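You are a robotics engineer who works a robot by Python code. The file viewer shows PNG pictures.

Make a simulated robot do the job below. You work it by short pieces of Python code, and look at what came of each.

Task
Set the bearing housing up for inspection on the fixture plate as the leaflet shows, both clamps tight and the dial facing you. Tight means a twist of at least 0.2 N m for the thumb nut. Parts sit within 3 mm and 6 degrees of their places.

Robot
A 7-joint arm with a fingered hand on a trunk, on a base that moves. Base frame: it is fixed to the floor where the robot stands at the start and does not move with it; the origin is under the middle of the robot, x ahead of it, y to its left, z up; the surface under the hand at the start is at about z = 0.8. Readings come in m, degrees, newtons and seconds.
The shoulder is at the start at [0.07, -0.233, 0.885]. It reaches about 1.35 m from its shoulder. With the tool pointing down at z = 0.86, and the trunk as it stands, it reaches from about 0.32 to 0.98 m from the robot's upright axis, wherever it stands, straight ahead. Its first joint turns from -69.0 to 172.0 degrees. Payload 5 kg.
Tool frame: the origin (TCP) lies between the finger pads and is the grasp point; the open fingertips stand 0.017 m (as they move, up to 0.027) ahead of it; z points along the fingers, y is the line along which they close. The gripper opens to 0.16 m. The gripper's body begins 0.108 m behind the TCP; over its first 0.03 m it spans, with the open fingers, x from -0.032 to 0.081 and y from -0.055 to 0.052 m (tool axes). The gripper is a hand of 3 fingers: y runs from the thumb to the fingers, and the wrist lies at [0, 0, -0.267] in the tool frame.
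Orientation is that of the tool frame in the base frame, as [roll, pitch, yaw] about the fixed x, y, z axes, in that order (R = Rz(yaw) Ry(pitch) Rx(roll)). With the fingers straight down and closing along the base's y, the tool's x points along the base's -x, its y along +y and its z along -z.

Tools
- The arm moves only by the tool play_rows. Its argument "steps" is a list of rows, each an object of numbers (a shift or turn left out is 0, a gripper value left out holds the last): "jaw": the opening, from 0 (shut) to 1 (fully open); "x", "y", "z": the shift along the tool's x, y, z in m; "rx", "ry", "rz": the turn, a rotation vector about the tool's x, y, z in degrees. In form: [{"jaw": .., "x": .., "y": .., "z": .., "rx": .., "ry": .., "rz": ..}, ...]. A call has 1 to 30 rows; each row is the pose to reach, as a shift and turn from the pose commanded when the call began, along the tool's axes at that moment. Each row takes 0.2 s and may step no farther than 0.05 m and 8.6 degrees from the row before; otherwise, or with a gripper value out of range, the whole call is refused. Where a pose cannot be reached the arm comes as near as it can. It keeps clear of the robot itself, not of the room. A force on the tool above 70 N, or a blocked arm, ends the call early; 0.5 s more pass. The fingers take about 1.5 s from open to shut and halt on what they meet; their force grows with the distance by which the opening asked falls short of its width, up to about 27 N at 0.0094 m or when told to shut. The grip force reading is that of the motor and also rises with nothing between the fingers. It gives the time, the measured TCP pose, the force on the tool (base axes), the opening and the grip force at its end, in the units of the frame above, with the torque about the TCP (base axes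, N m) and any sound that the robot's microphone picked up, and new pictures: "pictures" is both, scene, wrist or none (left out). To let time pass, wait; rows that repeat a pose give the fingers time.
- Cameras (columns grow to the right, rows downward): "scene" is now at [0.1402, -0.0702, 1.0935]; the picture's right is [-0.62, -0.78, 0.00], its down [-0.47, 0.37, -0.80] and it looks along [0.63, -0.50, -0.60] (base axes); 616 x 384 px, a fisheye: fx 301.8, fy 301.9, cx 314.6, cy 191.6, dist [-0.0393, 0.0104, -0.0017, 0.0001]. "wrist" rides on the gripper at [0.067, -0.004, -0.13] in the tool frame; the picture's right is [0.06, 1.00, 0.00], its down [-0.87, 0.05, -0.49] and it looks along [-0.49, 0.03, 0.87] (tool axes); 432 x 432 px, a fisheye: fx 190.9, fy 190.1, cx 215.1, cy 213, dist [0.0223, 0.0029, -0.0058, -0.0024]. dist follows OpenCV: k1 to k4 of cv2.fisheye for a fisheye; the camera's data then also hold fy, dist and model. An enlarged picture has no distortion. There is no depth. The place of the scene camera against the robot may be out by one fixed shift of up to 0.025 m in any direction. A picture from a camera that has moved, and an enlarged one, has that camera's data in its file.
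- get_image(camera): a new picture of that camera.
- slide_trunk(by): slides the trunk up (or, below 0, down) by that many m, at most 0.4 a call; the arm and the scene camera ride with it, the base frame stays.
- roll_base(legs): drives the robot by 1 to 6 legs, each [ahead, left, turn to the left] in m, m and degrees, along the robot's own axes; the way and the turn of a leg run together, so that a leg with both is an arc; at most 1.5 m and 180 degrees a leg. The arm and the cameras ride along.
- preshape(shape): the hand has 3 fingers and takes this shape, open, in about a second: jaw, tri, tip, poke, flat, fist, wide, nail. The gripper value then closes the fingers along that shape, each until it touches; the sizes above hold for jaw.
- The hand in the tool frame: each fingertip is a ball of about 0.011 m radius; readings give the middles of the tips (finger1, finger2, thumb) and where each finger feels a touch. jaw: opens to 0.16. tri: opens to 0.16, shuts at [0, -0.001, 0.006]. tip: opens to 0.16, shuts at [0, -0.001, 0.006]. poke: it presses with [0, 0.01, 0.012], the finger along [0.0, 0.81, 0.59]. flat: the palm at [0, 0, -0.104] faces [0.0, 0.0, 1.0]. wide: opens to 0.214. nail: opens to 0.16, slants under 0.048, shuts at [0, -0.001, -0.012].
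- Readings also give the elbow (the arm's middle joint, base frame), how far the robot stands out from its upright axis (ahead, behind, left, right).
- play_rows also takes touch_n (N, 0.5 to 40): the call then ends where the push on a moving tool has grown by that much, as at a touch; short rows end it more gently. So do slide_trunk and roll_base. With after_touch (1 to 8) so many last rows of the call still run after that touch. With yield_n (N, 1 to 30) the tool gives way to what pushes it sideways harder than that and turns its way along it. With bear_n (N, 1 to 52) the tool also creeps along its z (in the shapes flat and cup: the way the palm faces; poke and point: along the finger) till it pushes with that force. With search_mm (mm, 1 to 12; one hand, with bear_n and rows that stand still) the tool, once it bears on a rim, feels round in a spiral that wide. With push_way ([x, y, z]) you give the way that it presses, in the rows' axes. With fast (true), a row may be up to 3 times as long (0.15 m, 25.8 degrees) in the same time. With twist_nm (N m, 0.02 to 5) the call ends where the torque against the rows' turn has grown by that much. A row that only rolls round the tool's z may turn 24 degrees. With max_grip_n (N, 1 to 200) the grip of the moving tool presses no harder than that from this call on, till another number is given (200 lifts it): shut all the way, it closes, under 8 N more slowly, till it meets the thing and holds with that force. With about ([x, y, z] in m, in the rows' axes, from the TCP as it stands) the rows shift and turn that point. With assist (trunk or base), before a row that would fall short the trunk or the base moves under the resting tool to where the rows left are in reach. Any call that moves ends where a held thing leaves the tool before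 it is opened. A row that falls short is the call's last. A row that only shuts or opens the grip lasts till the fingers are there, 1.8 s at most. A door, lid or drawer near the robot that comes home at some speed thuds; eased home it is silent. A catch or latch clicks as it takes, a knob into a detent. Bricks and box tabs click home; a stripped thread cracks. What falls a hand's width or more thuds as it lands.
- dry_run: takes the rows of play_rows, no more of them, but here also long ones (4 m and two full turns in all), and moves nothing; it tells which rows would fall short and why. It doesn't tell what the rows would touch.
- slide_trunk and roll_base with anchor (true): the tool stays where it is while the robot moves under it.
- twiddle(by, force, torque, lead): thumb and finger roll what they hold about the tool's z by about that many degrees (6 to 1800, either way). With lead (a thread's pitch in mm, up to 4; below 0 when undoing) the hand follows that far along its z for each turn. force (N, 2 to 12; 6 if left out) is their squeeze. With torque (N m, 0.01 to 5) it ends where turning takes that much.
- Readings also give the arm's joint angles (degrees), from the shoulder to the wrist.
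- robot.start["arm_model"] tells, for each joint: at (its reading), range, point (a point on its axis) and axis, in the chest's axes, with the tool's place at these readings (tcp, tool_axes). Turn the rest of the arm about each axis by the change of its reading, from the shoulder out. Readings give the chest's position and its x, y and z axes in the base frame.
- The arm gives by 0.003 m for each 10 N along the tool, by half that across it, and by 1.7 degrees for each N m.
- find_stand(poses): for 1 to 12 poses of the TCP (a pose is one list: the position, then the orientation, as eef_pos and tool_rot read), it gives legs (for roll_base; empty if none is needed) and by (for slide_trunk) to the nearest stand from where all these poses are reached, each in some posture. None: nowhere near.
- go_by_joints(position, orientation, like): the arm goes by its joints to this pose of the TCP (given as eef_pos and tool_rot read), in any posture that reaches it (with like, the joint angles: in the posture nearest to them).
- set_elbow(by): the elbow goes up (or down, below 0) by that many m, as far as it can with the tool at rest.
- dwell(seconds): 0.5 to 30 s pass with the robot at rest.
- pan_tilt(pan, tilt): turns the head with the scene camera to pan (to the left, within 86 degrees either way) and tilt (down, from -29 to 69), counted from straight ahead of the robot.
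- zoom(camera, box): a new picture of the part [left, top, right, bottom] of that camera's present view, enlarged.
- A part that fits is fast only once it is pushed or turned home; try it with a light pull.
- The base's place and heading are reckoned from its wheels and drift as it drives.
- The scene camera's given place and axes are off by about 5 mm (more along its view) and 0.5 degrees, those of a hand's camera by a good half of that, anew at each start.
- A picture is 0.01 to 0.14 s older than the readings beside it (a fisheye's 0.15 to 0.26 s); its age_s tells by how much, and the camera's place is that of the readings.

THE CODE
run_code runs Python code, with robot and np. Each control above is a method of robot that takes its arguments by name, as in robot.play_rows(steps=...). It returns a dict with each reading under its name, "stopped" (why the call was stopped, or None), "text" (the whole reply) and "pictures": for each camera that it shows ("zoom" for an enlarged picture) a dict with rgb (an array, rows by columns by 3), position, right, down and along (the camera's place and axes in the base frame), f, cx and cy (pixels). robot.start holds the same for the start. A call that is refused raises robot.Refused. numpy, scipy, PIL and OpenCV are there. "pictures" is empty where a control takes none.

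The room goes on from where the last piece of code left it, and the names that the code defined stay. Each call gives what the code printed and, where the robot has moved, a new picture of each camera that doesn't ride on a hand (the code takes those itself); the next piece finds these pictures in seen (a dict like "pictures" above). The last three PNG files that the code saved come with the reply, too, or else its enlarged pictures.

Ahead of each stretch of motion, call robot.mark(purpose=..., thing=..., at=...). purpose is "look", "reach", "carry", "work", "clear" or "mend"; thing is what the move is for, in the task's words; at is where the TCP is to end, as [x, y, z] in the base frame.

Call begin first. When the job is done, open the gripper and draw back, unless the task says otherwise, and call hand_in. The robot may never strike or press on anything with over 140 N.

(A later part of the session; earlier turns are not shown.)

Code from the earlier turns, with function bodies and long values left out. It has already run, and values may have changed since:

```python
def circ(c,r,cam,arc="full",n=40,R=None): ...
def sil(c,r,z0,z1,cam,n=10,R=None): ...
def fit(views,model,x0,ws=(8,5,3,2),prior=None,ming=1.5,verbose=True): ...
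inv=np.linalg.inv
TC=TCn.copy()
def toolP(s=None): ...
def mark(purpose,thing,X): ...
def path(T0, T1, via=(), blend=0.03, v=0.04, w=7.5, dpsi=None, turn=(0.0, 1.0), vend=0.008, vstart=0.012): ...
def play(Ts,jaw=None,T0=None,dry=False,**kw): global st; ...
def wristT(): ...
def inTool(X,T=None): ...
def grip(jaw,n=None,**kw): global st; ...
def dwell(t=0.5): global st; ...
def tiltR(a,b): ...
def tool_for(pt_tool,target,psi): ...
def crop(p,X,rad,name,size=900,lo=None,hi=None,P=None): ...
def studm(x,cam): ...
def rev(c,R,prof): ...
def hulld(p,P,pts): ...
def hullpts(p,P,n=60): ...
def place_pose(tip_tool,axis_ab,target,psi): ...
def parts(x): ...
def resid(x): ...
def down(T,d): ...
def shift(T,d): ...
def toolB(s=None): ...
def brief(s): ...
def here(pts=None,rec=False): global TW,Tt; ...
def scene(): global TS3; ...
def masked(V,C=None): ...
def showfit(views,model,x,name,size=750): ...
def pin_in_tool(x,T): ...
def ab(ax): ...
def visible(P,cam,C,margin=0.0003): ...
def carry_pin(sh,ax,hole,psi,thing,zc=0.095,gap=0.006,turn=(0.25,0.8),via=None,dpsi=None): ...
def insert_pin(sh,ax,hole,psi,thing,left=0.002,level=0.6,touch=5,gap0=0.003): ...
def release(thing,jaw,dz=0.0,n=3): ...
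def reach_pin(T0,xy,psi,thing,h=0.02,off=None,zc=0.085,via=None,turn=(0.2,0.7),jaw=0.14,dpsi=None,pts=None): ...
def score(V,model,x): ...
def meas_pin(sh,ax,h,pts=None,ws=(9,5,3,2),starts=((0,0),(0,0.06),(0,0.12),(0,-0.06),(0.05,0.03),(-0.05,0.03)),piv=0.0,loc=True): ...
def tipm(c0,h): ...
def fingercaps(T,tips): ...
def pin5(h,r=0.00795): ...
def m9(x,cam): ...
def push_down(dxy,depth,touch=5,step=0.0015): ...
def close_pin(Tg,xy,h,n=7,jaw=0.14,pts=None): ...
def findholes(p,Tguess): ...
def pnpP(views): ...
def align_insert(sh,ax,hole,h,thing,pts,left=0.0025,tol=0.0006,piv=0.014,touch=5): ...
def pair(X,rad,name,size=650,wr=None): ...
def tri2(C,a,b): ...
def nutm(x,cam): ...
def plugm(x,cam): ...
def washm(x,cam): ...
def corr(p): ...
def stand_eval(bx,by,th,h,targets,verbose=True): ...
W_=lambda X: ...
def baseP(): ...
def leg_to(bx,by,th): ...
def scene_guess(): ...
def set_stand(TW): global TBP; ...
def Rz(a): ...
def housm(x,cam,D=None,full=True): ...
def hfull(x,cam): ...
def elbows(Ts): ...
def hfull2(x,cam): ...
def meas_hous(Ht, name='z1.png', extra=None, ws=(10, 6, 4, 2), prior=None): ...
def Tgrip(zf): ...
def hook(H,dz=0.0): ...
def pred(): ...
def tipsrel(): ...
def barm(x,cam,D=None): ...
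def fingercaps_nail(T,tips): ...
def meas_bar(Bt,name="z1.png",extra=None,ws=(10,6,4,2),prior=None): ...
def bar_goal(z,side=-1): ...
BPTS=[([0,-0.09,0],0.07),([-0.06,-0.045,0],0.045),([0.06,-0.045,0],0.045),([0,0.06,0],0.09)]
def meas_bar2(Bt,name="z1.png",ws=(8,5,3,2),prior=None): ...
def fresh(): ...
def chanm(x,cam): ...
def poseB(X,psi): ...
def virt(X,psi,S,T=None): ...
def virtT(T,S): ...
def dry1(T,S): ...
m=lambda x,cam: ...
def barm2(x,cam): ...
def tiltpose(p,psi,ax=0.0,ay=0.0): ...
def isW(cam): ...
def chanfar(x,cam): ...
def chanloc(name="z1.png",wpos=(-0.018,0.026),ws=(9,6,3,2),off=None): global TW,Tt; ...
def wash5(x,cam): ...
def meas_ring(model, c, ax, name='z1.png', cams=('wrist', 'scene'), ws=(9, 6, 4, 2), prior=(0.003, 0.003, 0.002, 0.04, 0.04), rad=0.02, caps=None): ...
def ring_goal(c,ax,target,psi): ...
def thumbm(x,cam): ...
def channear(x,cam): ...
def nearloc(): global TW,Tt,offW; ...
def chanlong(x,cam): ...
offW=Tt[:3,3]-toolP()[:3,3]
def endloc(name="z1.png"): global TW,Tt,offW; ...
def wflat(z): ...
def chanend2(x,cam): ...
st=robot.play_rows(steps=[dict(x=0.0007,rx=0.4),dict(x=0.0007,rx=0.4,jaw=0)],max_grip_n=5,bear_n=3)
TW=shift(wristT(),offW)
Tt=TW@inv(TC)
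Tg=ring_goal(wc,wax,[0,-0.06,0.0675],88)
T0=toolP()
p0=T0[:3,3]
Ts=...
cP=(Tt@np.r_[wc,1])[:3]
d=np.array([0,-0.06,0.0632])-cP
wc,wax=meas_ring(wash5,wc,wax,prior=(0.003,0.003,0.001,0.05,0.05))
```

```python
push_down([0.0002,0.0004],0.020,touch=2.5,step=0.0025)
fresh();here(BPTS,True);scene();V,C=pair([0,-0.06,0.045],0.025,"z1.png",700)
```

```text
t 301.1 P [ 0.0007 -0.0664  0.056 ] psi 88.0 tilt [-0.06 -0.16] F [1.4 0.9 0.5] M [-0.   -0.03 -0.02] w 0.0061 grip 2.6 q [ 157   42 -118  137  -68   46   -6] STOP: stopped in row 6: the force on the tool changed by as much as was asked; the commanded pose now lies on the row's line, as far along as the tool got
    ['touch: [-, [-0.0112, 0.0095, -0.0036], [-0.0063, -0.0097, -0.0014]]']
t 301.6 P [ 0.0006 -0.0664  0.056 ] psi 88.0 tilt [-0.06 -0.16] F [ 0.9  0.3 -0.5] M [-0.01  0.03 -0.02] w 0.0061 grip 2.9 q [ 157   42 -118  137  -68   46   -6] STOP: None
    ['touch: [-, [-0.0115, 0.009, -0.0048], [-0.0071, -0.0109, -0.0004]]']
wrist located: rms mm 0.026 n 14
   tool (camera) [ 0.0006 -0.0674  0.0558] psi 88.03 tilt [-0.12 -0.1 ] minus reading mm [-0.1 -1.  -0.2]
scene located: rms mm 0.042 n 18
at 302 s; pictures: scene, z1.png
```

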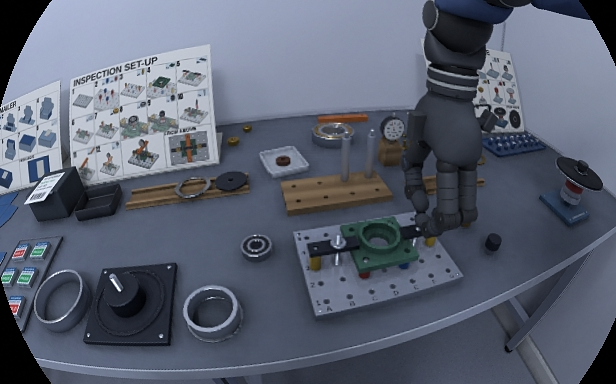

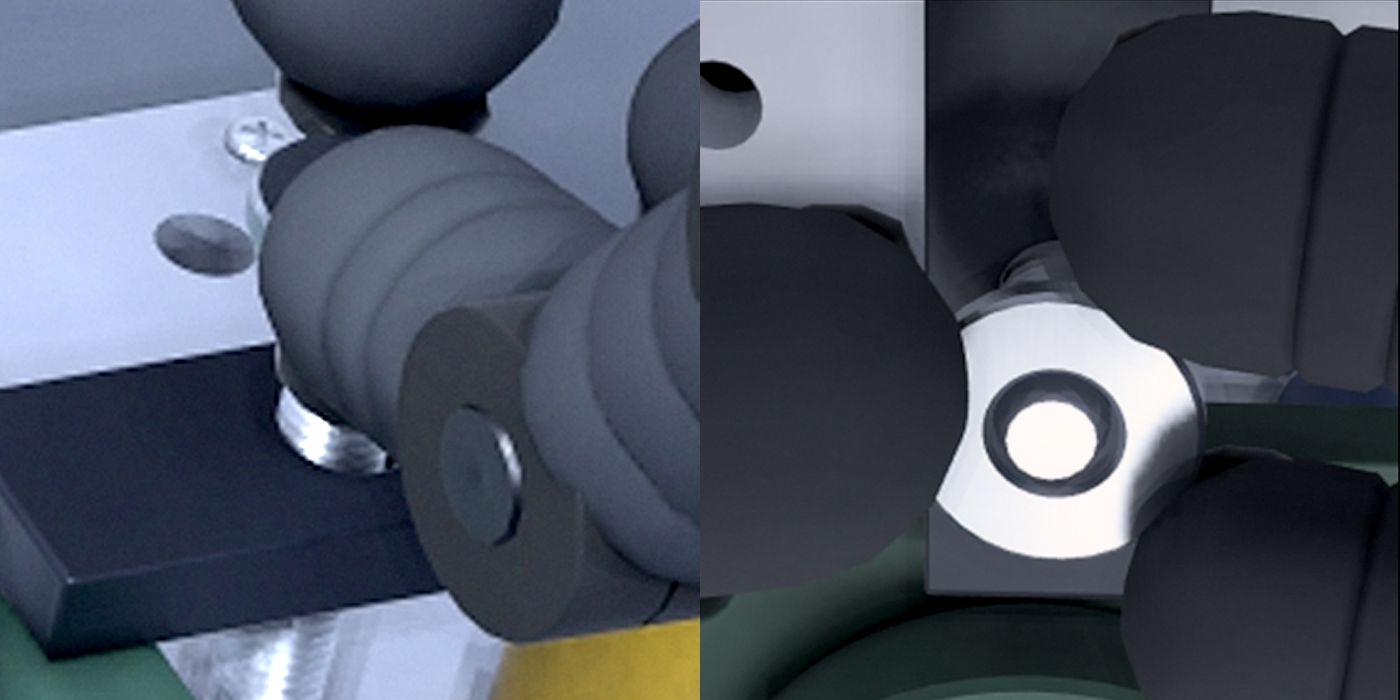

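```python
mark("clear","washer",Tt[:3,3]+[0,0,0.04])
T1=shift(Tt,[0.0003,0,-0.0005])
play([T1,T1],[None,0.11],T0=Tt);dwell()
fresh();here(BPTS,True);scene();V,C=pair([0,-0.06,0.048],0.025,"z1.png",700)
```

```text
t 302.9 P [ 0.0014 -0.0678  0.0555] psi 88.0 tilt [-0.07 -0.18] F [-0.5 -0.5  0. ] M [ 0.02 -0.02  0.01] w 0.0176 grip 0.0 q [ 157   42 -118  137  -68   46   -6] STOP: None
t 303.4 P [ 0.0014 -0.0678  0.0555] psi 88.0 tilt [-0.07 -0.18] F [ 0.4 -0.1  0.2] M [ 0.05  0.01 -0.01] w 0.018 grip 0.1 q [ 157   42 -118  137  -68   46   -6] STOP: None
wrist located: rms mm 0.027 n 16
   tool (camera) [ 0.0003 -0.0683  0.0546] psi 88.03 tilt [-0.1 -0.1] minus reading mm [-1.1 -0.4 -0.9]
scene located: rms mm 0.080 n 23
at 303 s; pictures: scene, z1.png
```

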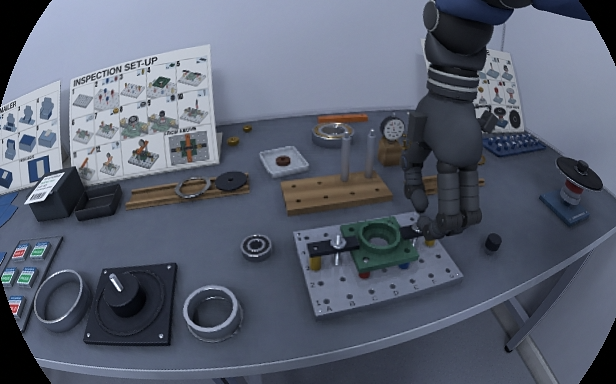

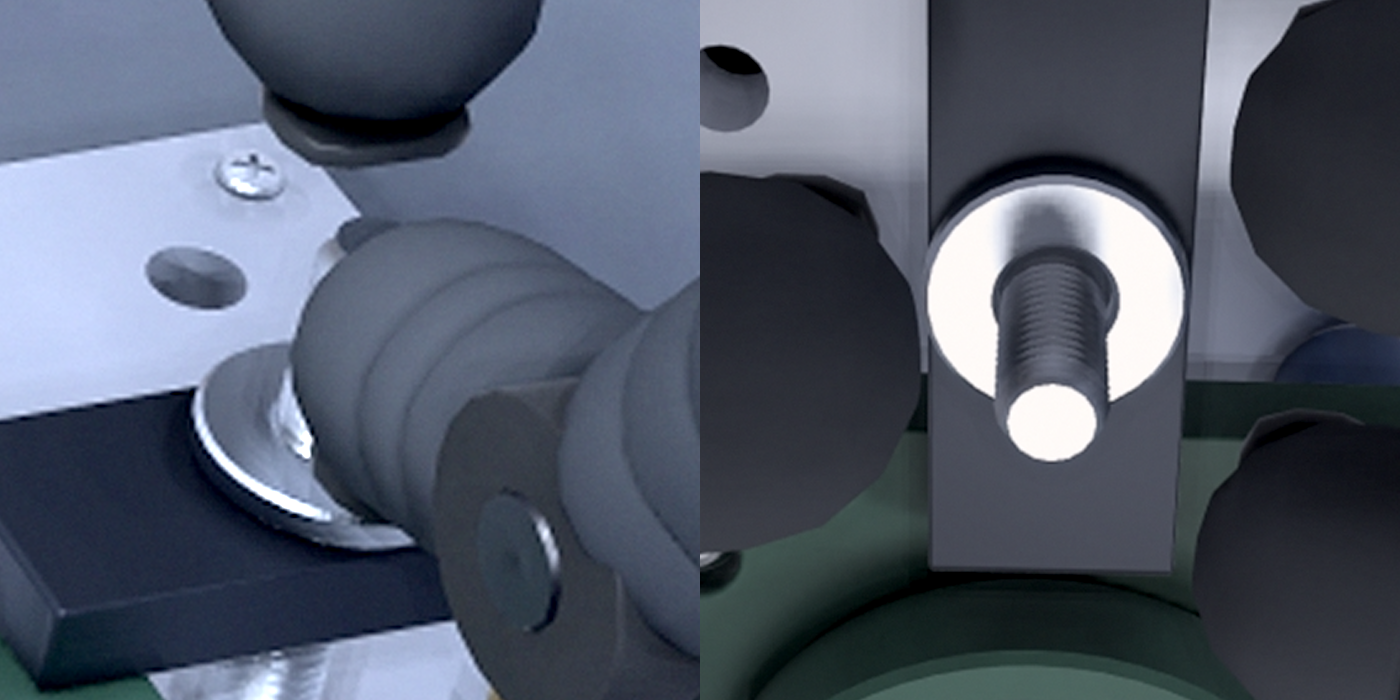

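```python
N1=np.array([0.0348,-0.1896,0.001])
NOFF=np.array([0,0.0022,-0.0132])   # nut's top centre in the tool frame when gripped
Tg=tool_for(NOFF,N1,150);Th=shift(Tg,[0,0,0.022])
mark("reach","thumb nut",Tg[:3,3])
p0=Tt[:3,3]
Ts=path(Tt,Th,via=[[p0[0],p0[1],0.085],[Th[0,3],Th[1,3],0.075]],blend=0.03,v=0.03,vstart=0.007,vend=0.004,turn=(0.15,0.75))
play(Ts,T0=Tt,dry=True);play(Ts,0.205,T0=Tt);dwell();print(st["fingertips"])
fresh();scene();TW=wristT();Tt=toolP()
V,C=pair(N1-[0,0,0.005],0.03,"z1.png",750)
```

```text
13 every row is in reach
fingertips at the last pose, as now bent (base frame): [[0.432, -0.164, 0.835], [0.419, -0.137, 0.834], [0.463, -0.133, 0.836]]
t 306.5 P [ 0.0354 -0.1868  0.0096] psi 150.1 tilt [ 0.1  -0.13] F [ 0.1 -0.   0.8] M [-0.02  0.03  0.02] w 0.0309 grip 0.1 q [ 157   50 -131  134  -75   38  -86] STOP: None
t 307.0 P [ 0.035  -0.1863  0.012 ] psi 150.1 tilt [ 0.06 -0.03] F [-0.1 -0.2 -0.2] M [-0.02  0.05  0.01] w 0.0309 grip 0.0 q [ 157   50 -132  134  -75   38  -86] STOP: None
[[0.0151, 0.0266, -0.0115], [-0.0156, 0.0264, -0.0122], [0.0001, -0.0283, -0.0121]]
scene located: rms mm 0.081 n 23
at 307 s; pictures: scene, z1.png
```

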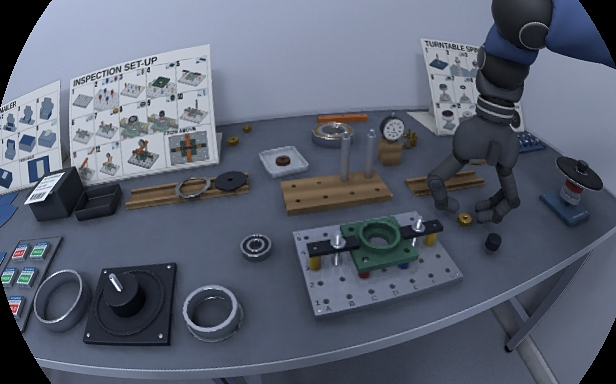

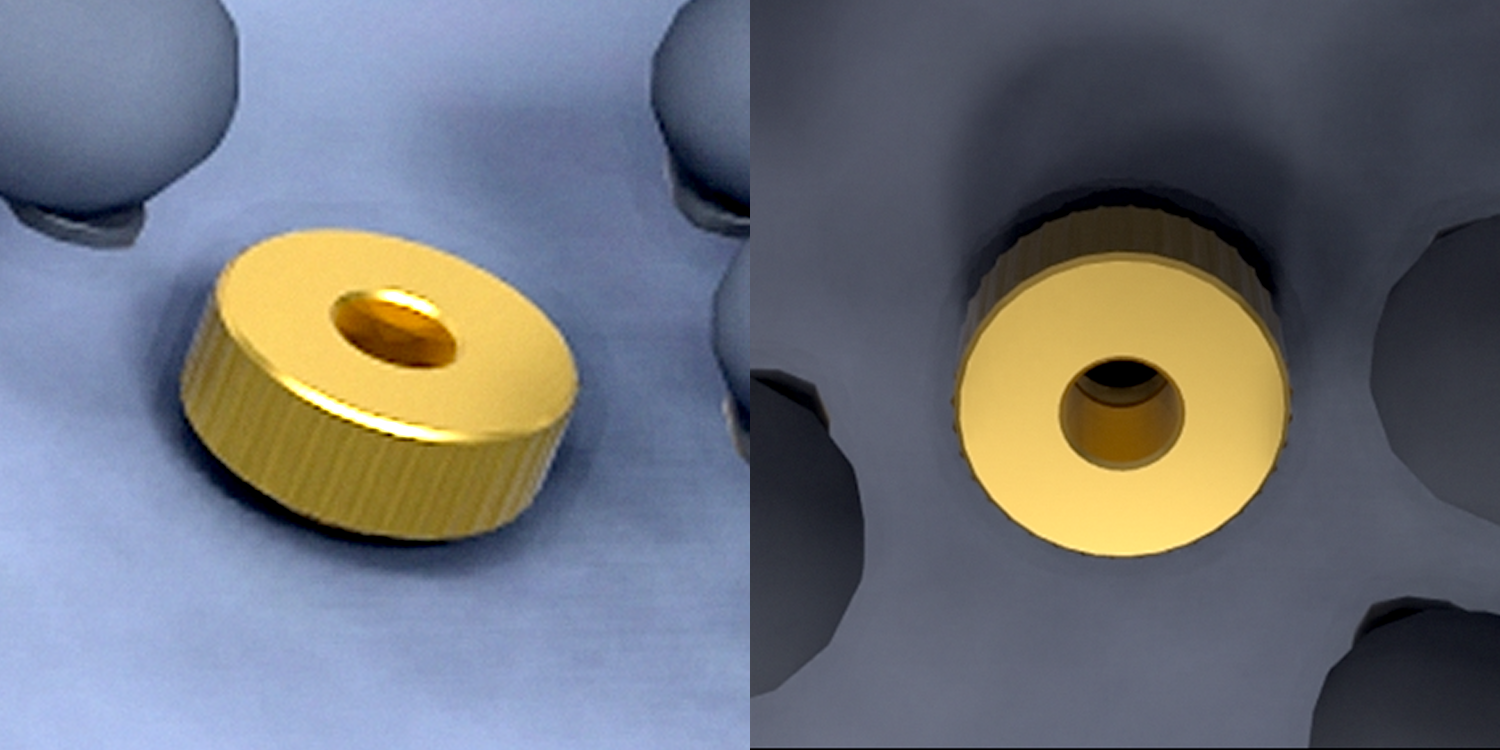

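```python
ND=dict(R=0.013,rh=0.0048,h=0.0105)
def nut5(x,cam):
    R=tiltR(x[3],x[4]);c=np.array(x[:3]);u=R[:,2];D=ND
    return [circ(c-u*0.0003,D["R"]-0.0003,cam,"far",R=R,n=80),circ(c,D["rh"],cam,"full",R=R,n=40),sil(c,D["R"],-D["h"]+0.001,-0.001,cam,n=6,R=R),circ(c-u*(D["h"]-0.0003),D["R"]-0.0002,cam,"near",R=R,n=60),circ(c,D["R"]-0.0006,cam,"near",R=R,n=40)]
xs=fit([V[0]],nutm,[*N1,0.013,0.0048,0.0105],ws=(8,5,3,2),prior=[0.002,0.002,0.00001,0.0005,0.0005,0.001])
xw=fit([V[1]],lambda x,cam:nut5([*x,0,0],cam),N1,ws=(25,14,8,4,2),prior=[0.003,0.003,0.002])
showfit([V[1]],lambda x,cam:nut5([*x,0,0],cam),xw,"z1.png",700);print(inTool(xw,Tt))
```

```text
fit inl 0.81 med 0.25 [ 0.0344 -0.1892  0.001   0.0133  0.0042  0.01  ]
  fit inl 0.65 med 0.64 [ 0.0351 -0.1893  0.0032]
[0.0015 0.0025 0.0088]
at 307 s; pictures: z1.png
```

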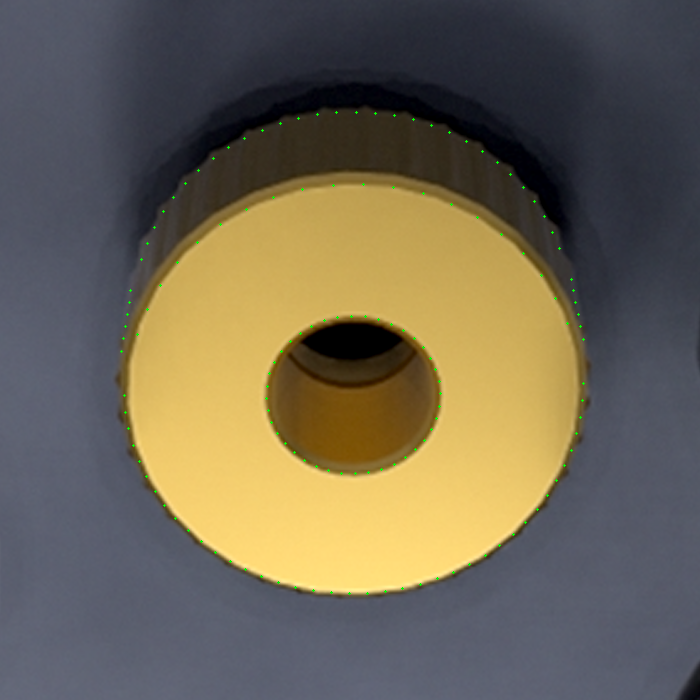

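```python
ND.update(R=0.0132,h=0.0101)
nP=(Tt@[0.0007,0.0025,0.0105,1])[:3]
Tg=tool_for([0,0.0022,-0.0132],nP,150)
Ts=path(Tt,Tg,v=0.007,vstart=0.006,vend=0.002)
play(Ts,T0=Tt,touch_n=2.5)
grip(0,7);dwell();print(st["fingertips"])
fresh();TW=wristT();Tt=toolP()
nc,nax=meas_ring(nut5,np.array([0,0.0022,-0.0132]),np.array([0,0,-1.]),cams=("wrist",),rad=0.025,prior=(0.003,0.003,0.001,0.02,0.02))
```

```text
t 308.8 P [ 0.0348 -0.1867 -0.0134] psi 150.1 tilt [-0.01 -0.04] F [ 0.3 -0.  -0.2] M [-0.03  0.01 -0.01] w 0.0324 grip 0.1 q [ 155   50 -132  135  -74   35  -85] STOP: stopped in row 4: the force on the tool changed by as much as was asked; the commanded pose now lies on the row's line, as far along as the tool got
    ['touch: [-, [-0.0168, 0.02, -0.0017], -]']
t 309.9 P [ 0.0361 -0.1859 -0.012 ] psi 150.1 tilt [0.04 0.03] F [-0.2 -0.5  0.9] M [-0.02 -0.03  0.03] w 0.0172 grip 7.0 q [ 155   50 -132  135  -74   35  -85] STOP: None
    ['touch: [[0.0098, 0.0121, -0.0099], [-0.009, 0.0123, -0.0102], [0.0003, -0.012, -0.0133]]']
   tips [[0.0149, 0.0176, -0.0115], [-0.0152, 0.0178, -0.0123], [-0.0004, -0.022, -0.0124]]
t 310.4 P [ 0.0361 -0.1859 -0.0124] psi 150.1 tilt [0.04 0.02] F [ 0.5 -0.1 -0.2] M [-0.05  0.04 -0.02] w 0.0161 grip 7.6 q [ 155   50 -132  135  -74   35  -85] STOP: None
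    ['touch: [[0.01, 0.0111, -0.0095], [-0.0091, 0.0111, -0.0123], [-0.0003, -0.0104, -0.0143]]']
[[0.0149, 0.0176, -0.0115], [-0.0154, 0.0173, -0.0115], [-0.0001, -0.0218, -0.0137]]
  fit inl 0.66 med 0.44 [ 0.0357 -0.1888  0.0039 -0.0308  0.0174]
top centre in P [ 0.0357 -0.1888  0.0039] tilt [-1.8  1. ] in tool [ 0.0011  0.0028 -0.0163] [-0.0349 -0.0005 -0.9994]
at 310 s; pictures: scene, z1.png
```

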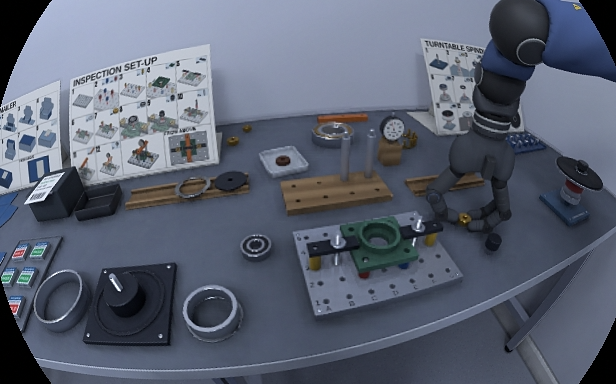

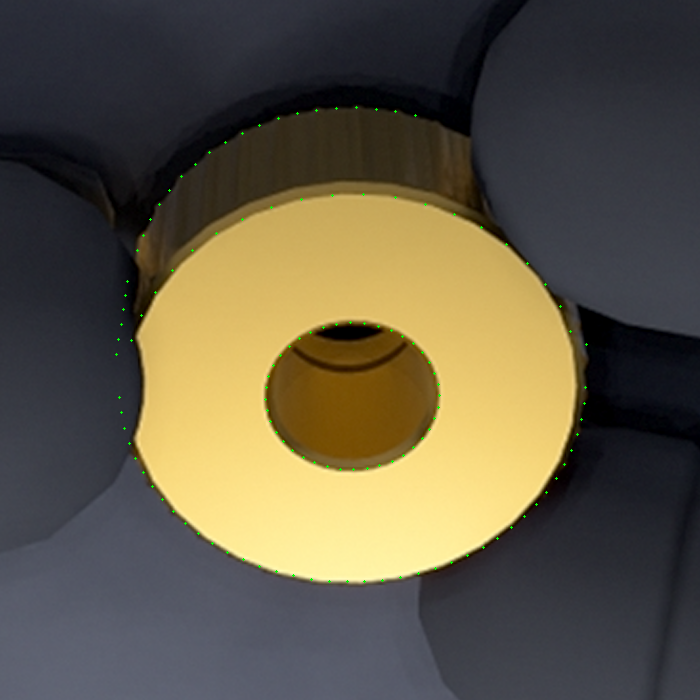

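```python
nc=np.array([0.0002,0.0028,-0.0143]);nax=np.array([0,0,-1.])
Tg=ring_goal(nc,nax,[0,-0.06,0.080],178)
mark("carry","thumb nut",Tg[:3,3]-[0,0,0.009])
T0=toolP();p0=T0[:3,3]
Ts=path(T0,Tg,via=[[p0[0],p0[1],0.085],[Tg[0,3],Tg[1,3]-0.005,0.092]],blend=0.035,v=0.028,vstart=0.006,vend=0.003,turn=(0.25,0.85))
play(Ts,T0=T0,dry=True);play(Ts,T0=T0);dwell();print(st["fingertips"])
fresh();DPTS=[([0.05,-0.06,0],0.07),([0.05,0.03,0],0.08),([-0.05,-0.06,0],0.06)]
here(DPTS,True);scene();nc,nax=meas_ring(nut5,nc,nax,rad=0.025,prior=(0.003,0.003,0.002,0.05,0.05))
```

```text
11 every row is in reach
fingertips at the last pose, as now bent (base frame): [[0.49, -0.041, 0.889], [0.467, -0.022, 0.889], [0.502, -0.001, 0.891]]
t 313.0 P [-0.0014 -0.057   0.0656] psi 177.9 tilt [-0.15 -0.02] F [-0.1  0.1 -0.5] M [ 0.01 -0.01 -0.02] w 0.0156 grip 7.2 q [ 156   42 -115  137  -70   48  -95] STOP: None
    ['touch: [[0.009, 0.0109, -0.0108], [-0.0089, 0.0113, -0.0121], [0.0001, -0.0112, -0.0136]]']
t 313.5 P [-0.0006 -0.0584  0.0648] psi 177.9 tilt [-0.21  0.08] F [-0.1  0.3 -0.4] M [ 0.01  0.02 -0.03] w 0.0156 grip 7.3 q [ 156   42 -115  137  -70   48  -95] STOP: None
    ['touch: [[0.0087, 0.0109, -0.0109], [-0.0083, 0.0112, -0.0123], [0.0006, -0.0111, -0.0128]]']
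[[0.0148, 0.0173, -0.0123], [-0.0154, 0.0173, -0.0115], [-0.0009, -0.0209, -0.0135]]
wrist located: rms mm 0.026 n 12
   tool (camera) [-0.0013 -0.0573  0.064 ] psi 177.85 tilt [-0.12  0.15] minus reading mm [-0.7  1.2 -0.8]
scene located: rms mm 0.039 n 21
  fit inl 0.48 med 0.70 [-0.0009 -0.0601  0.0787 -0.0096 -0.0037]
top centre in P [-0.0009 -0.0601  0.0787] tilt [-0.6 -0.2] in tool [ 0.0005  0.0028 -0.0147] [-0.0117  0.0015 -0.9999]
at 314 s; pictures: scene, z1.png
```

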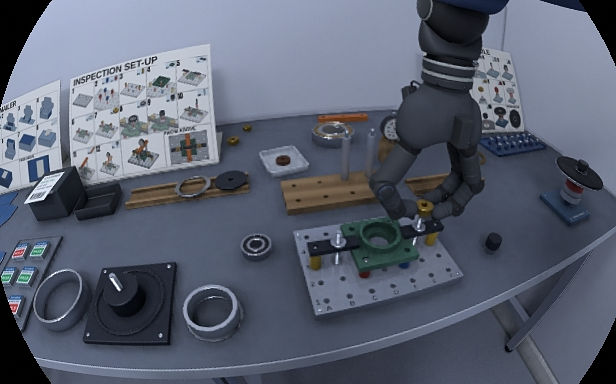

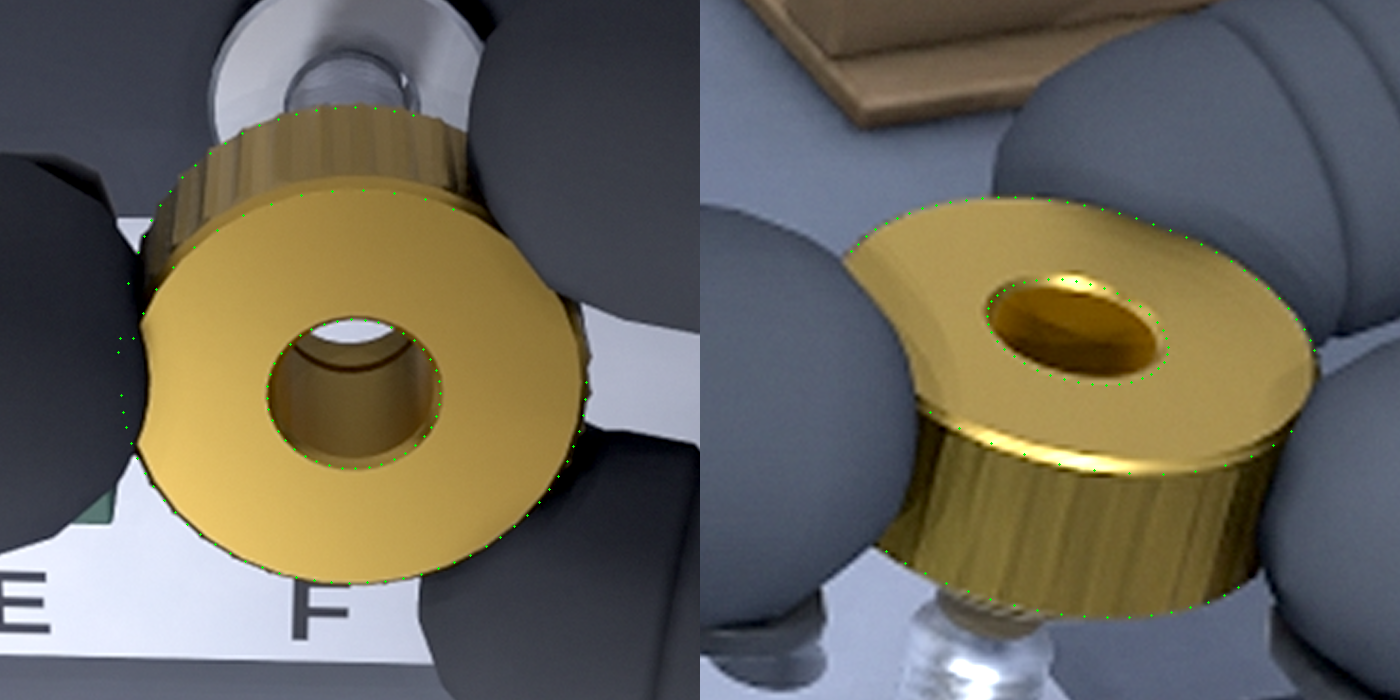

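```python
push_down([0.0008,0.0001],0.015,touch=3,step=0.0015)
fresh();here(DPTS,True);scene();nc,nax=meas_ring(nut5,nc,nax,rad=0.025,prior=(0.003,0.003,0.002,0.05,0.05))
```

```text
t 316.1 P [ 0.0001 -0.0585  0.0493] psi 177.9 tilt [-0.14  0.12] F [0.  0.  1.2] M [-0.01  0.01  0.  ] w 0.0155 grip 7.0 q [ 154   42 -116  138  -69   46  -94] STOP: None
    ['touch: [[0.0089, 0.0109, -0.0112], [-0.0089, 0.0104, -0.0115], [0.0003, -0.0111, -0.0133]]']
t 316.6 P [ 0.0002 -0.0585  0.0496] psi 177.9 tilt [-0.12  0.14] F [ 0.2  0.3 -0.2] M [-0.02 -0.01  0.01] w 0.0149 grip 6.9 q [ 154   42 -116  138  -69   46  -94] STOP: None
    ['touch: [[0.0092, 0.011, -0.0116], [-0.0092, 0.011, -0.0122], [-0.0002, -0.0107, -0.0132]]']
wrist located: rms mm 0.044 n 13
   tool (camera) [-0.0001 -0.0579  0.0488] psi 177.84 tilt [-0.19  0.15] minus reading mm [-0.2  0.6 -0.8]
scene located: rms mm 0.088 n 21
  fit inl 0.44 med 0.78 [ 0.0001 -0.0607  0.0632 -0.0257 -0.0062]
top centre in P [ 0.0001 -0.0607  0.0632] tilt [-1.5 -0.4] in tool [ 0.0002  0.0028 -0.0144] [-0.0287  0.0046 -0.9996]
at 317 s; pictures: scene, z1.png
```

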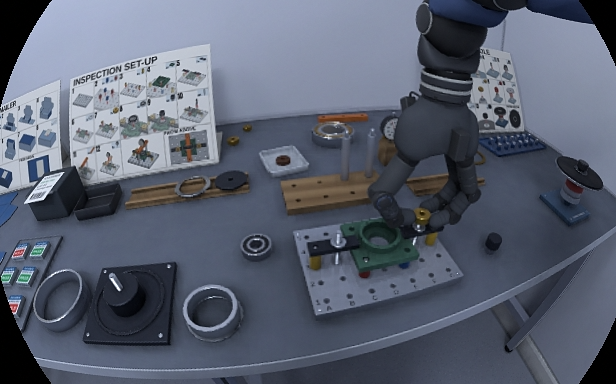

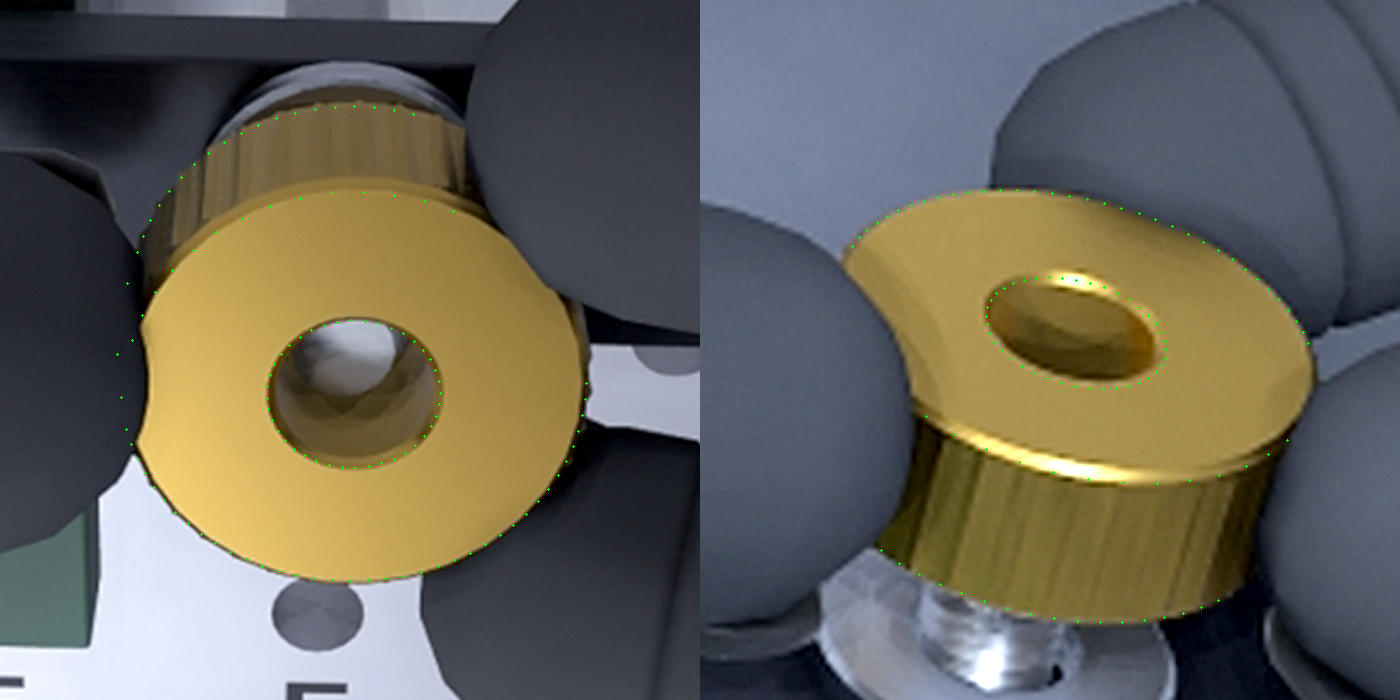

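```python
push_down([0,0.0003],0.004,touch=2.5,step=0.001)
fresh();here(DPTS,True);scene();nc,nax=meas_ring(nut5,nc,nax,rad=0.025,prior=(0.003,0.003,0.002,0.05,0.05))
```

```text
t 317.9 P [ 0.001  -0.0568  0.0489] psi 177.8 tilt [-0.1   0.08] F [-0.2 -0.8 -1.6] M [ 0.01 -0.03  0.  ] w 0.015 grip 7.1 q [ 154   42 -115  138  -69   46  -94] STOP: stopped in row 4: the force on the tool changed by as much as was asked; the commanded pose now lies on the row's line, as far along as the tool got
    ['touch: [[0.0084, 0.0098, -0.0122], [-0.0093, 0.0108, -0.0108], [0.0001, -0.0111, -0.0126]]']
t 318.4 P [ 0.001  -0.0567  0.0493] psi 177.8 tilt [-0.11  0.1 ] F [-0.6  0.3 -0.4] M [0.02 0.   0.04] w 0.0148 grip 7.4 q [ 154   42 -115  138  -69   46  -94] STOP: None
    ['touch: [[0.0092, 0.0103, -0.0117], [-0.0092, 0.0105, -0.0123], [0.0004, -0.0112, -0.0128]]']
wrist located: rms mm 0.020 n 13
   tool (camera) [ 0.0004 -0.0575  0.0484] psi 177.85 tilt [-0.16  0.13] minus reading mm [-0.6 -0.7 -0.9]
scene located: rms mm 0.088 n 21
  fit inl 0.45 med 0.74 [ 0.0002 -0.0603  0.0624 -0.0294 -0.0106]
top centre in P [ 0.0002 -0.0603  0.0624] tilt [-1.7 -0.6] in tool [-0.0002  0.0028 -0.014 ] [-0.0318  0.0096 -0.9994]
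at 318 s; pictures: scene, z1.png
```

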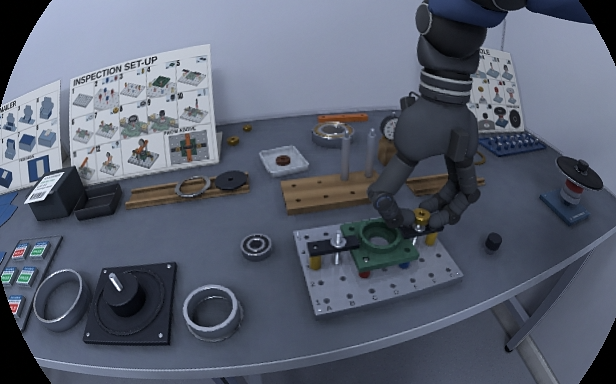

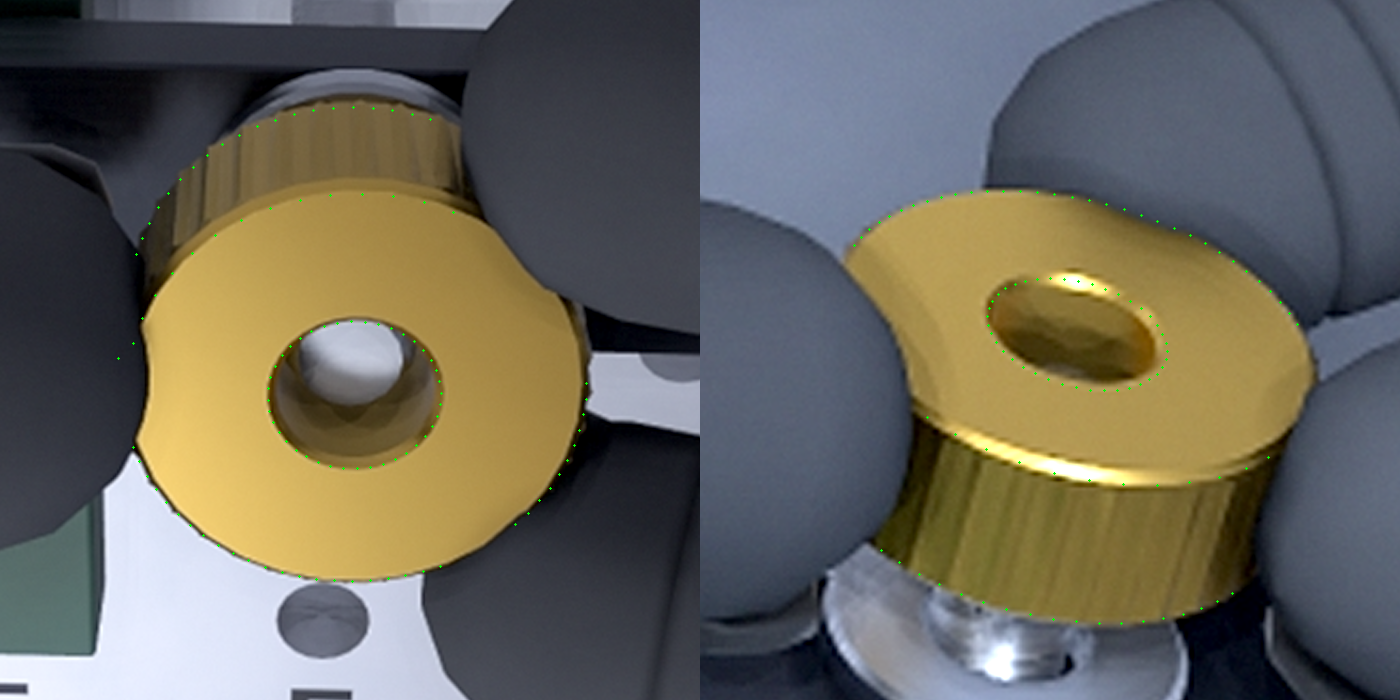

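```python
mark("work","thumb nut",[0,-0.06,0.043])
rows=[dict(rz=22.0*k) for k in range(1,13)]
print(robot.dry_run(steps=rows)["text"])
try:
    st=robot.play_rows(steps=rows,about=[0,0.0028,0],bear_n=2,twist_nm=0.15);brief(st)
except robot.Refused as e:
    print("refused",e)
dwell();print(st["fingertips"])
```

```text
every row is in reach
fingertips at the last pose, as now bent (base frame): [[0.513, -0.014, 0.872], [0.497, -0.039, 0.872], [0.473, -0.006, 0.874]]
t 322.7 P [-0.0013 -0.0609  0.047 ] psi -86.1 tilt [-0.18 -0.02] F [0.1 7.6 1.2] M [-0.11  0.02  0.03] w 0.0157 grip 7.0 q [ 142   45 -100  138  -81   45  170] STOP: None
    ['touch: [[0.009, 0.0121, -0.0116], [-0.0092, 0.0112, -0.0116], [-0.0004, -0.0106, -0.0139]]']
t 323.2 P [-0.0013 -0.0608  0.0472] psi -86.1 tilt [-0.08 -0.09] F [0.7 6.6 0.5] M [-0.09  0.05  0.02] w 0.0156 grip 7.2 q [ 143   45 -100  138  -81   45  170] STOP: None
    ['touch: [[0.0099, 0.0119, -0.0119], [-0.0085, 0.0113, -0.0117], [-0.0008, -0.0112, -0.0144]]']
[[0.0148, 0.0173, -0.0123], [-0.0148, 0.017, -0.0122], [-0.0009, -0.0216, -0.0142]]
at 323 s; pictures: scene
```

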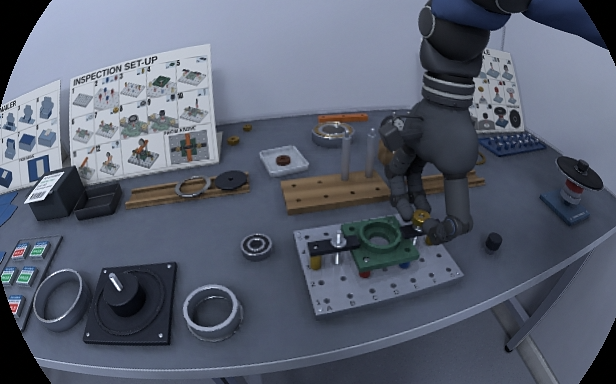

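```python
fresh();EPTS=[([0,0.06,0],0.09),([-0.055,-0.02,0],0.06),([0.055,-0.02,0],0.06)]
here(EPTS,True);scene();nc,nax=meas_ring(nut5,np.array([0,0.0028,-0.0143]),np.array([0,0,-1.]),rad=0.025,prior=(0.003,0.003,0.002,0.05,0.05))
```

```text
wrist located: rms mm 0.098 n 21
   tool (camera) [-0.0034 -0.0611  0.0453] psi -86.13 tilt [-0.06 -0.13] minus reading mm [-2.1 -0.3 -1.8]
scene located: rms mm 0.088 n 21
  fit inl 0.42 med 0.84 [-0.0005 -0.0599  0.06   -0.0409 -0.0036]
top centre in P [-0.0005 -0.0599  0.06  ] tilt [-2.3 -0.2] in tool [ 0.0009  0.0029 -0.0147] [-0.003  -0.0423 -0.9991]
at 323 s; pictures: z1.png
```

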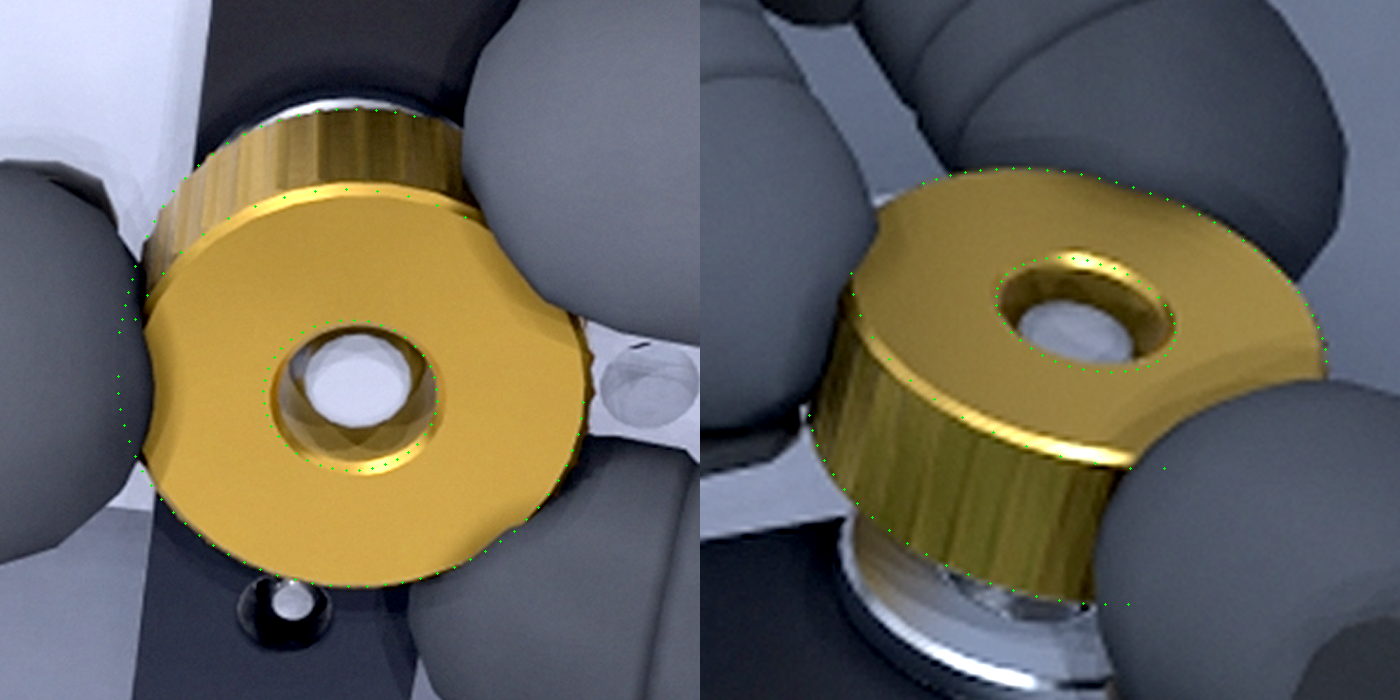

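```python
AB=[0,0.0028,0]
def ctr(): return (Tt@np.r_[AB,1])[:3]
def roll_rows(total,d=(0,0,0),jaw=None,step=24.0):
    # roll about the nut's axis; d: shift (plate frame) spread over the stroke
    n=int(np.ceil(abs(total)/step));dt=Tt[:3,:3].T@np.array(d,float);rows=[]
    for k in range(1,n+1):
        r=dict(rz=round(total*k/n,3),x=round(dt[0]*k/n,5),y=round(dt[1]*k/n,5),z=round(dt[2]*k/n,5))
        if jaw is not None: r["jaw"]=jaw
        rows.append(r)
    return rows
ALLP=[([0,0.06,0],0.08),([0,-0.08,0],0.07),([-0.055,-0.02,0],0.07),([0.055,-0.02,0],0.07)]
grip(0.17);dwell();fresh();here(EPTS);cA=ctr();print("free centre",cA)
rows=roll_rows(-334,[0,0,0.002]);print(robot.dry_run(steps=rows)["text"])
st=robot.play_rows(steps=rows,about=AB);brief(st);dwell()
fresh();here([([0,-0.09,0],0.06),([0.055,-0.04,0],0.06),([0,0.06,0],0.08),([-0.055,0,0],0.07)],True);cB=ctr();print("free centre",cB)
scene();nc,nax=meas_ring(nut5,inTool([0,-0.06,0.06],Tt),np.array([0,0,-1.]),rad=0.025,prior=(0.003,0.003,0.002,0.01,0.01))
```

```text
t 325.2 P [-0.0012 -0.0604  0.0471] psi -86.2 tilt [-0.12  0.  ] F [-0.   0.2  0.3] M [ 0.02 -0.03  0.07] w 0.0263 grip 0.1 q [ 142   45 -100  138  -81   45  170] STOP: None
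   tips [[0.0152, 0.0237, -0.0123], [-0.0148, 0.0239, -0.0118], [0.0003, -0.0264, -0.0132]]
t 325.7 P [-0.0011 -0.0604  0.0471] psi -86.2 tilt [-0.12  0.  ] F [-0.3 -0.2  0.1] M [-0.01  0.04 -0.03] w 0.0264 grip 0.0 q [ 142   45 -100  138  -81   45  170] STOP: None
wrist located: rms mm 0.113 n 22
   tool (camera) [-0.0031 -0.0606  0.0451] psi -86.14 tilt [-0.14 -0.02] minus reading mm [-2.1 -0.3 -2. ]
free centre [-0.0004 -0.0605  0.0451]
every row is in reach
fingertips at the last pose, as now bent (base frame): [[0.512, -0.031, 0.871], [0.486, -0.047, 0.87], [0.472, 0.004, 0.872]]
t 329.4 P [-0.0016 -0.0615  0.0464] psi -111.5 tilt [-0.35 -0.09] F [ 0.2 -1.1  0. ] M [-0.02  0.02  0.01] w 0.0264 grip 0.1 q [ 149   44 -108  138  -75   45 -165] STOP: None
t 329.9 P [-0.0018 -0.0603  0.0469] psi -112.0 tilt [-0.27 -0.08] F [0.1 0.1 0.3] M [-0.02 -0.02  0.  ] w 0.0264 grip 0.1 q [ 149   44 -108  138  -75   45 -164] STOP: None
wrist located: rms mm 0.040 n 22
   tool (camera) [-0.0031 -0.0611  0.0461] psi -111.91 tilt [-0.29 -0.09] minus reading mm [-1.2 -0.8 -0.8]
free centre [-0.0005 -0.0621  0.0461]
scene located: rms mm 0.020 n 17
  fit inl 0.56 med 0.54 [-0.     -0.0601  0.06   -0.0082 -0.0236]
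top centre in P [-0.     -0.0601  0.06  ] tilt [-0.5 -1.4] in tool [ 0.002   0.0024 -0.014 ] [-0.0283 -0.0029 -0.9996]
at 330 s; pictures: scene, z1.png
```

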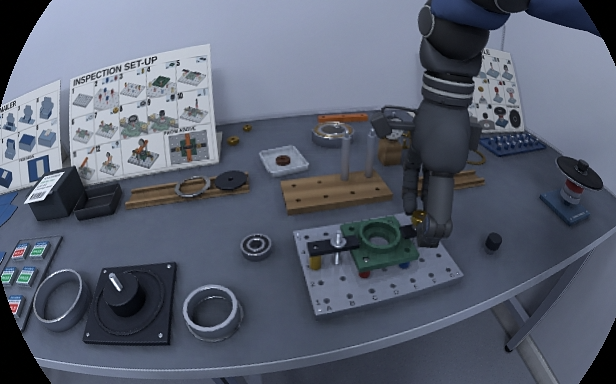

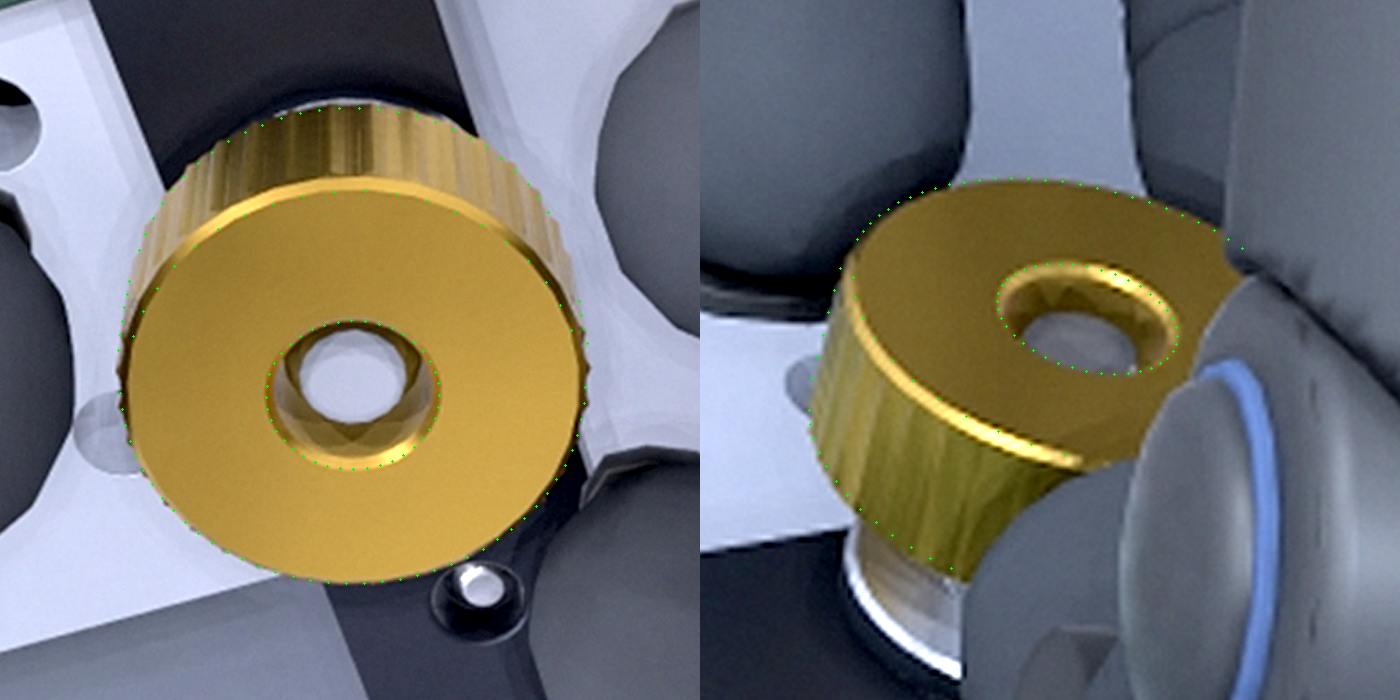

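```python
def stroke(total,dz,n=12,twist=0.12,z=None,stud=(0,-0.06),step=22.0):
    global st,Tt
    c=ctr();d=np.array([stud[0]-c[0],stud[1]-c[1],(z-c[2]) if z else 0]);T1=shift(Tt,d)
    play([T1,T1],[None,0],T0=Tt,max_grip_n=n);Tt=T1
    st=robot.play_rows(steps=roll_rows(total,[0,0,dz],step=step),about=AB,twist_nm=twist);brief(st)
    dwell();print(st["fingertips"])
stroke(330,-0.0026,z=0.0472)
fresh();here(EPTS,True);print(ctr());scene();nc,nax=meas_ring(nut5,inTool([0,-0.06,0.0575],Tt),np.array([0,0,-1.]),rad=0.025,prior=(0.003,0.003,0.002,0.01,0.01))
```

```text
t 331.3 P [-0.0006 -0.0597  0.0483] psi -112.0 tilt [-0.31 -0.13] F [ 0.6 -0.9  0.7] M [-0.01 -0.01 -0.01] w 0.0159 grip 8.5 q [ 149   44 -108  138  -75   45 -164] STOP: None
    ['touch: [[0.0082, 0.0096, -0.0118], [-0.0086, 0.0105, -0.0129], [-0.0011, -0.0111, -0.0141]]']
t 335.0 P [-0.0024 -0.061   0.0458] psi -82.4 tilt [0.03 0.02] F [-0.7  2.6  0.2] M [-0.   -0.03  0.04] w 0.0143 grip 11.5 q [ 145   45 -104  138  -78   45  166] STOP: None
    ['touch: [[0.0103, 0.0105, -0.0114], [-0.0092, 0.01, -0.0119], [0.0003, -0.0111, -0.014]]']
t 335.5 P [-0.0023 -0.0611  0.0458] psi -82.1 tilt [-0.04  0.05] F [0.  1.4 1.5] M [0.01 0.03 0.04] w 0.0142 grip 8.8 q [ 145   45 -104  138  -78   45  166] STOP: None
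    ['touch: [[0.0088, 0.0092, -0.0119], [-0.0091, 0.0098, -0.0117], [-0.0004, -0.011, -0.0135]]']
[[0.0142, 0.0167, -0.0121], [-0.0148, 0.0163, -0.012], [-0.0001, -0.0213, -0.014]]
wrist located: rms mm 0.054 n 20
   tool (camera) [-0.0026 -0.0606  0.0451] psi -82.14 tilt [-0.01  0.03] minus reading mm [-0.3  0.4 -0.7]
[ 0.0002 -0.0602  0.0451]
scene located: rms mm 0.087 n 21
  fit inl 0.40 med 0.79 [-0.0002 -0.0596  0.0589 -0.0135  0.0255]
top centre in P [-0.0002 -0.0596  0.0589] tilt [-0.8  1.5] in tool [ 0.0007  0.0025 -0.0138] [ 0.0277 -0.01   -0.9996]
at 335 s; pictures: scene, z1.png
```

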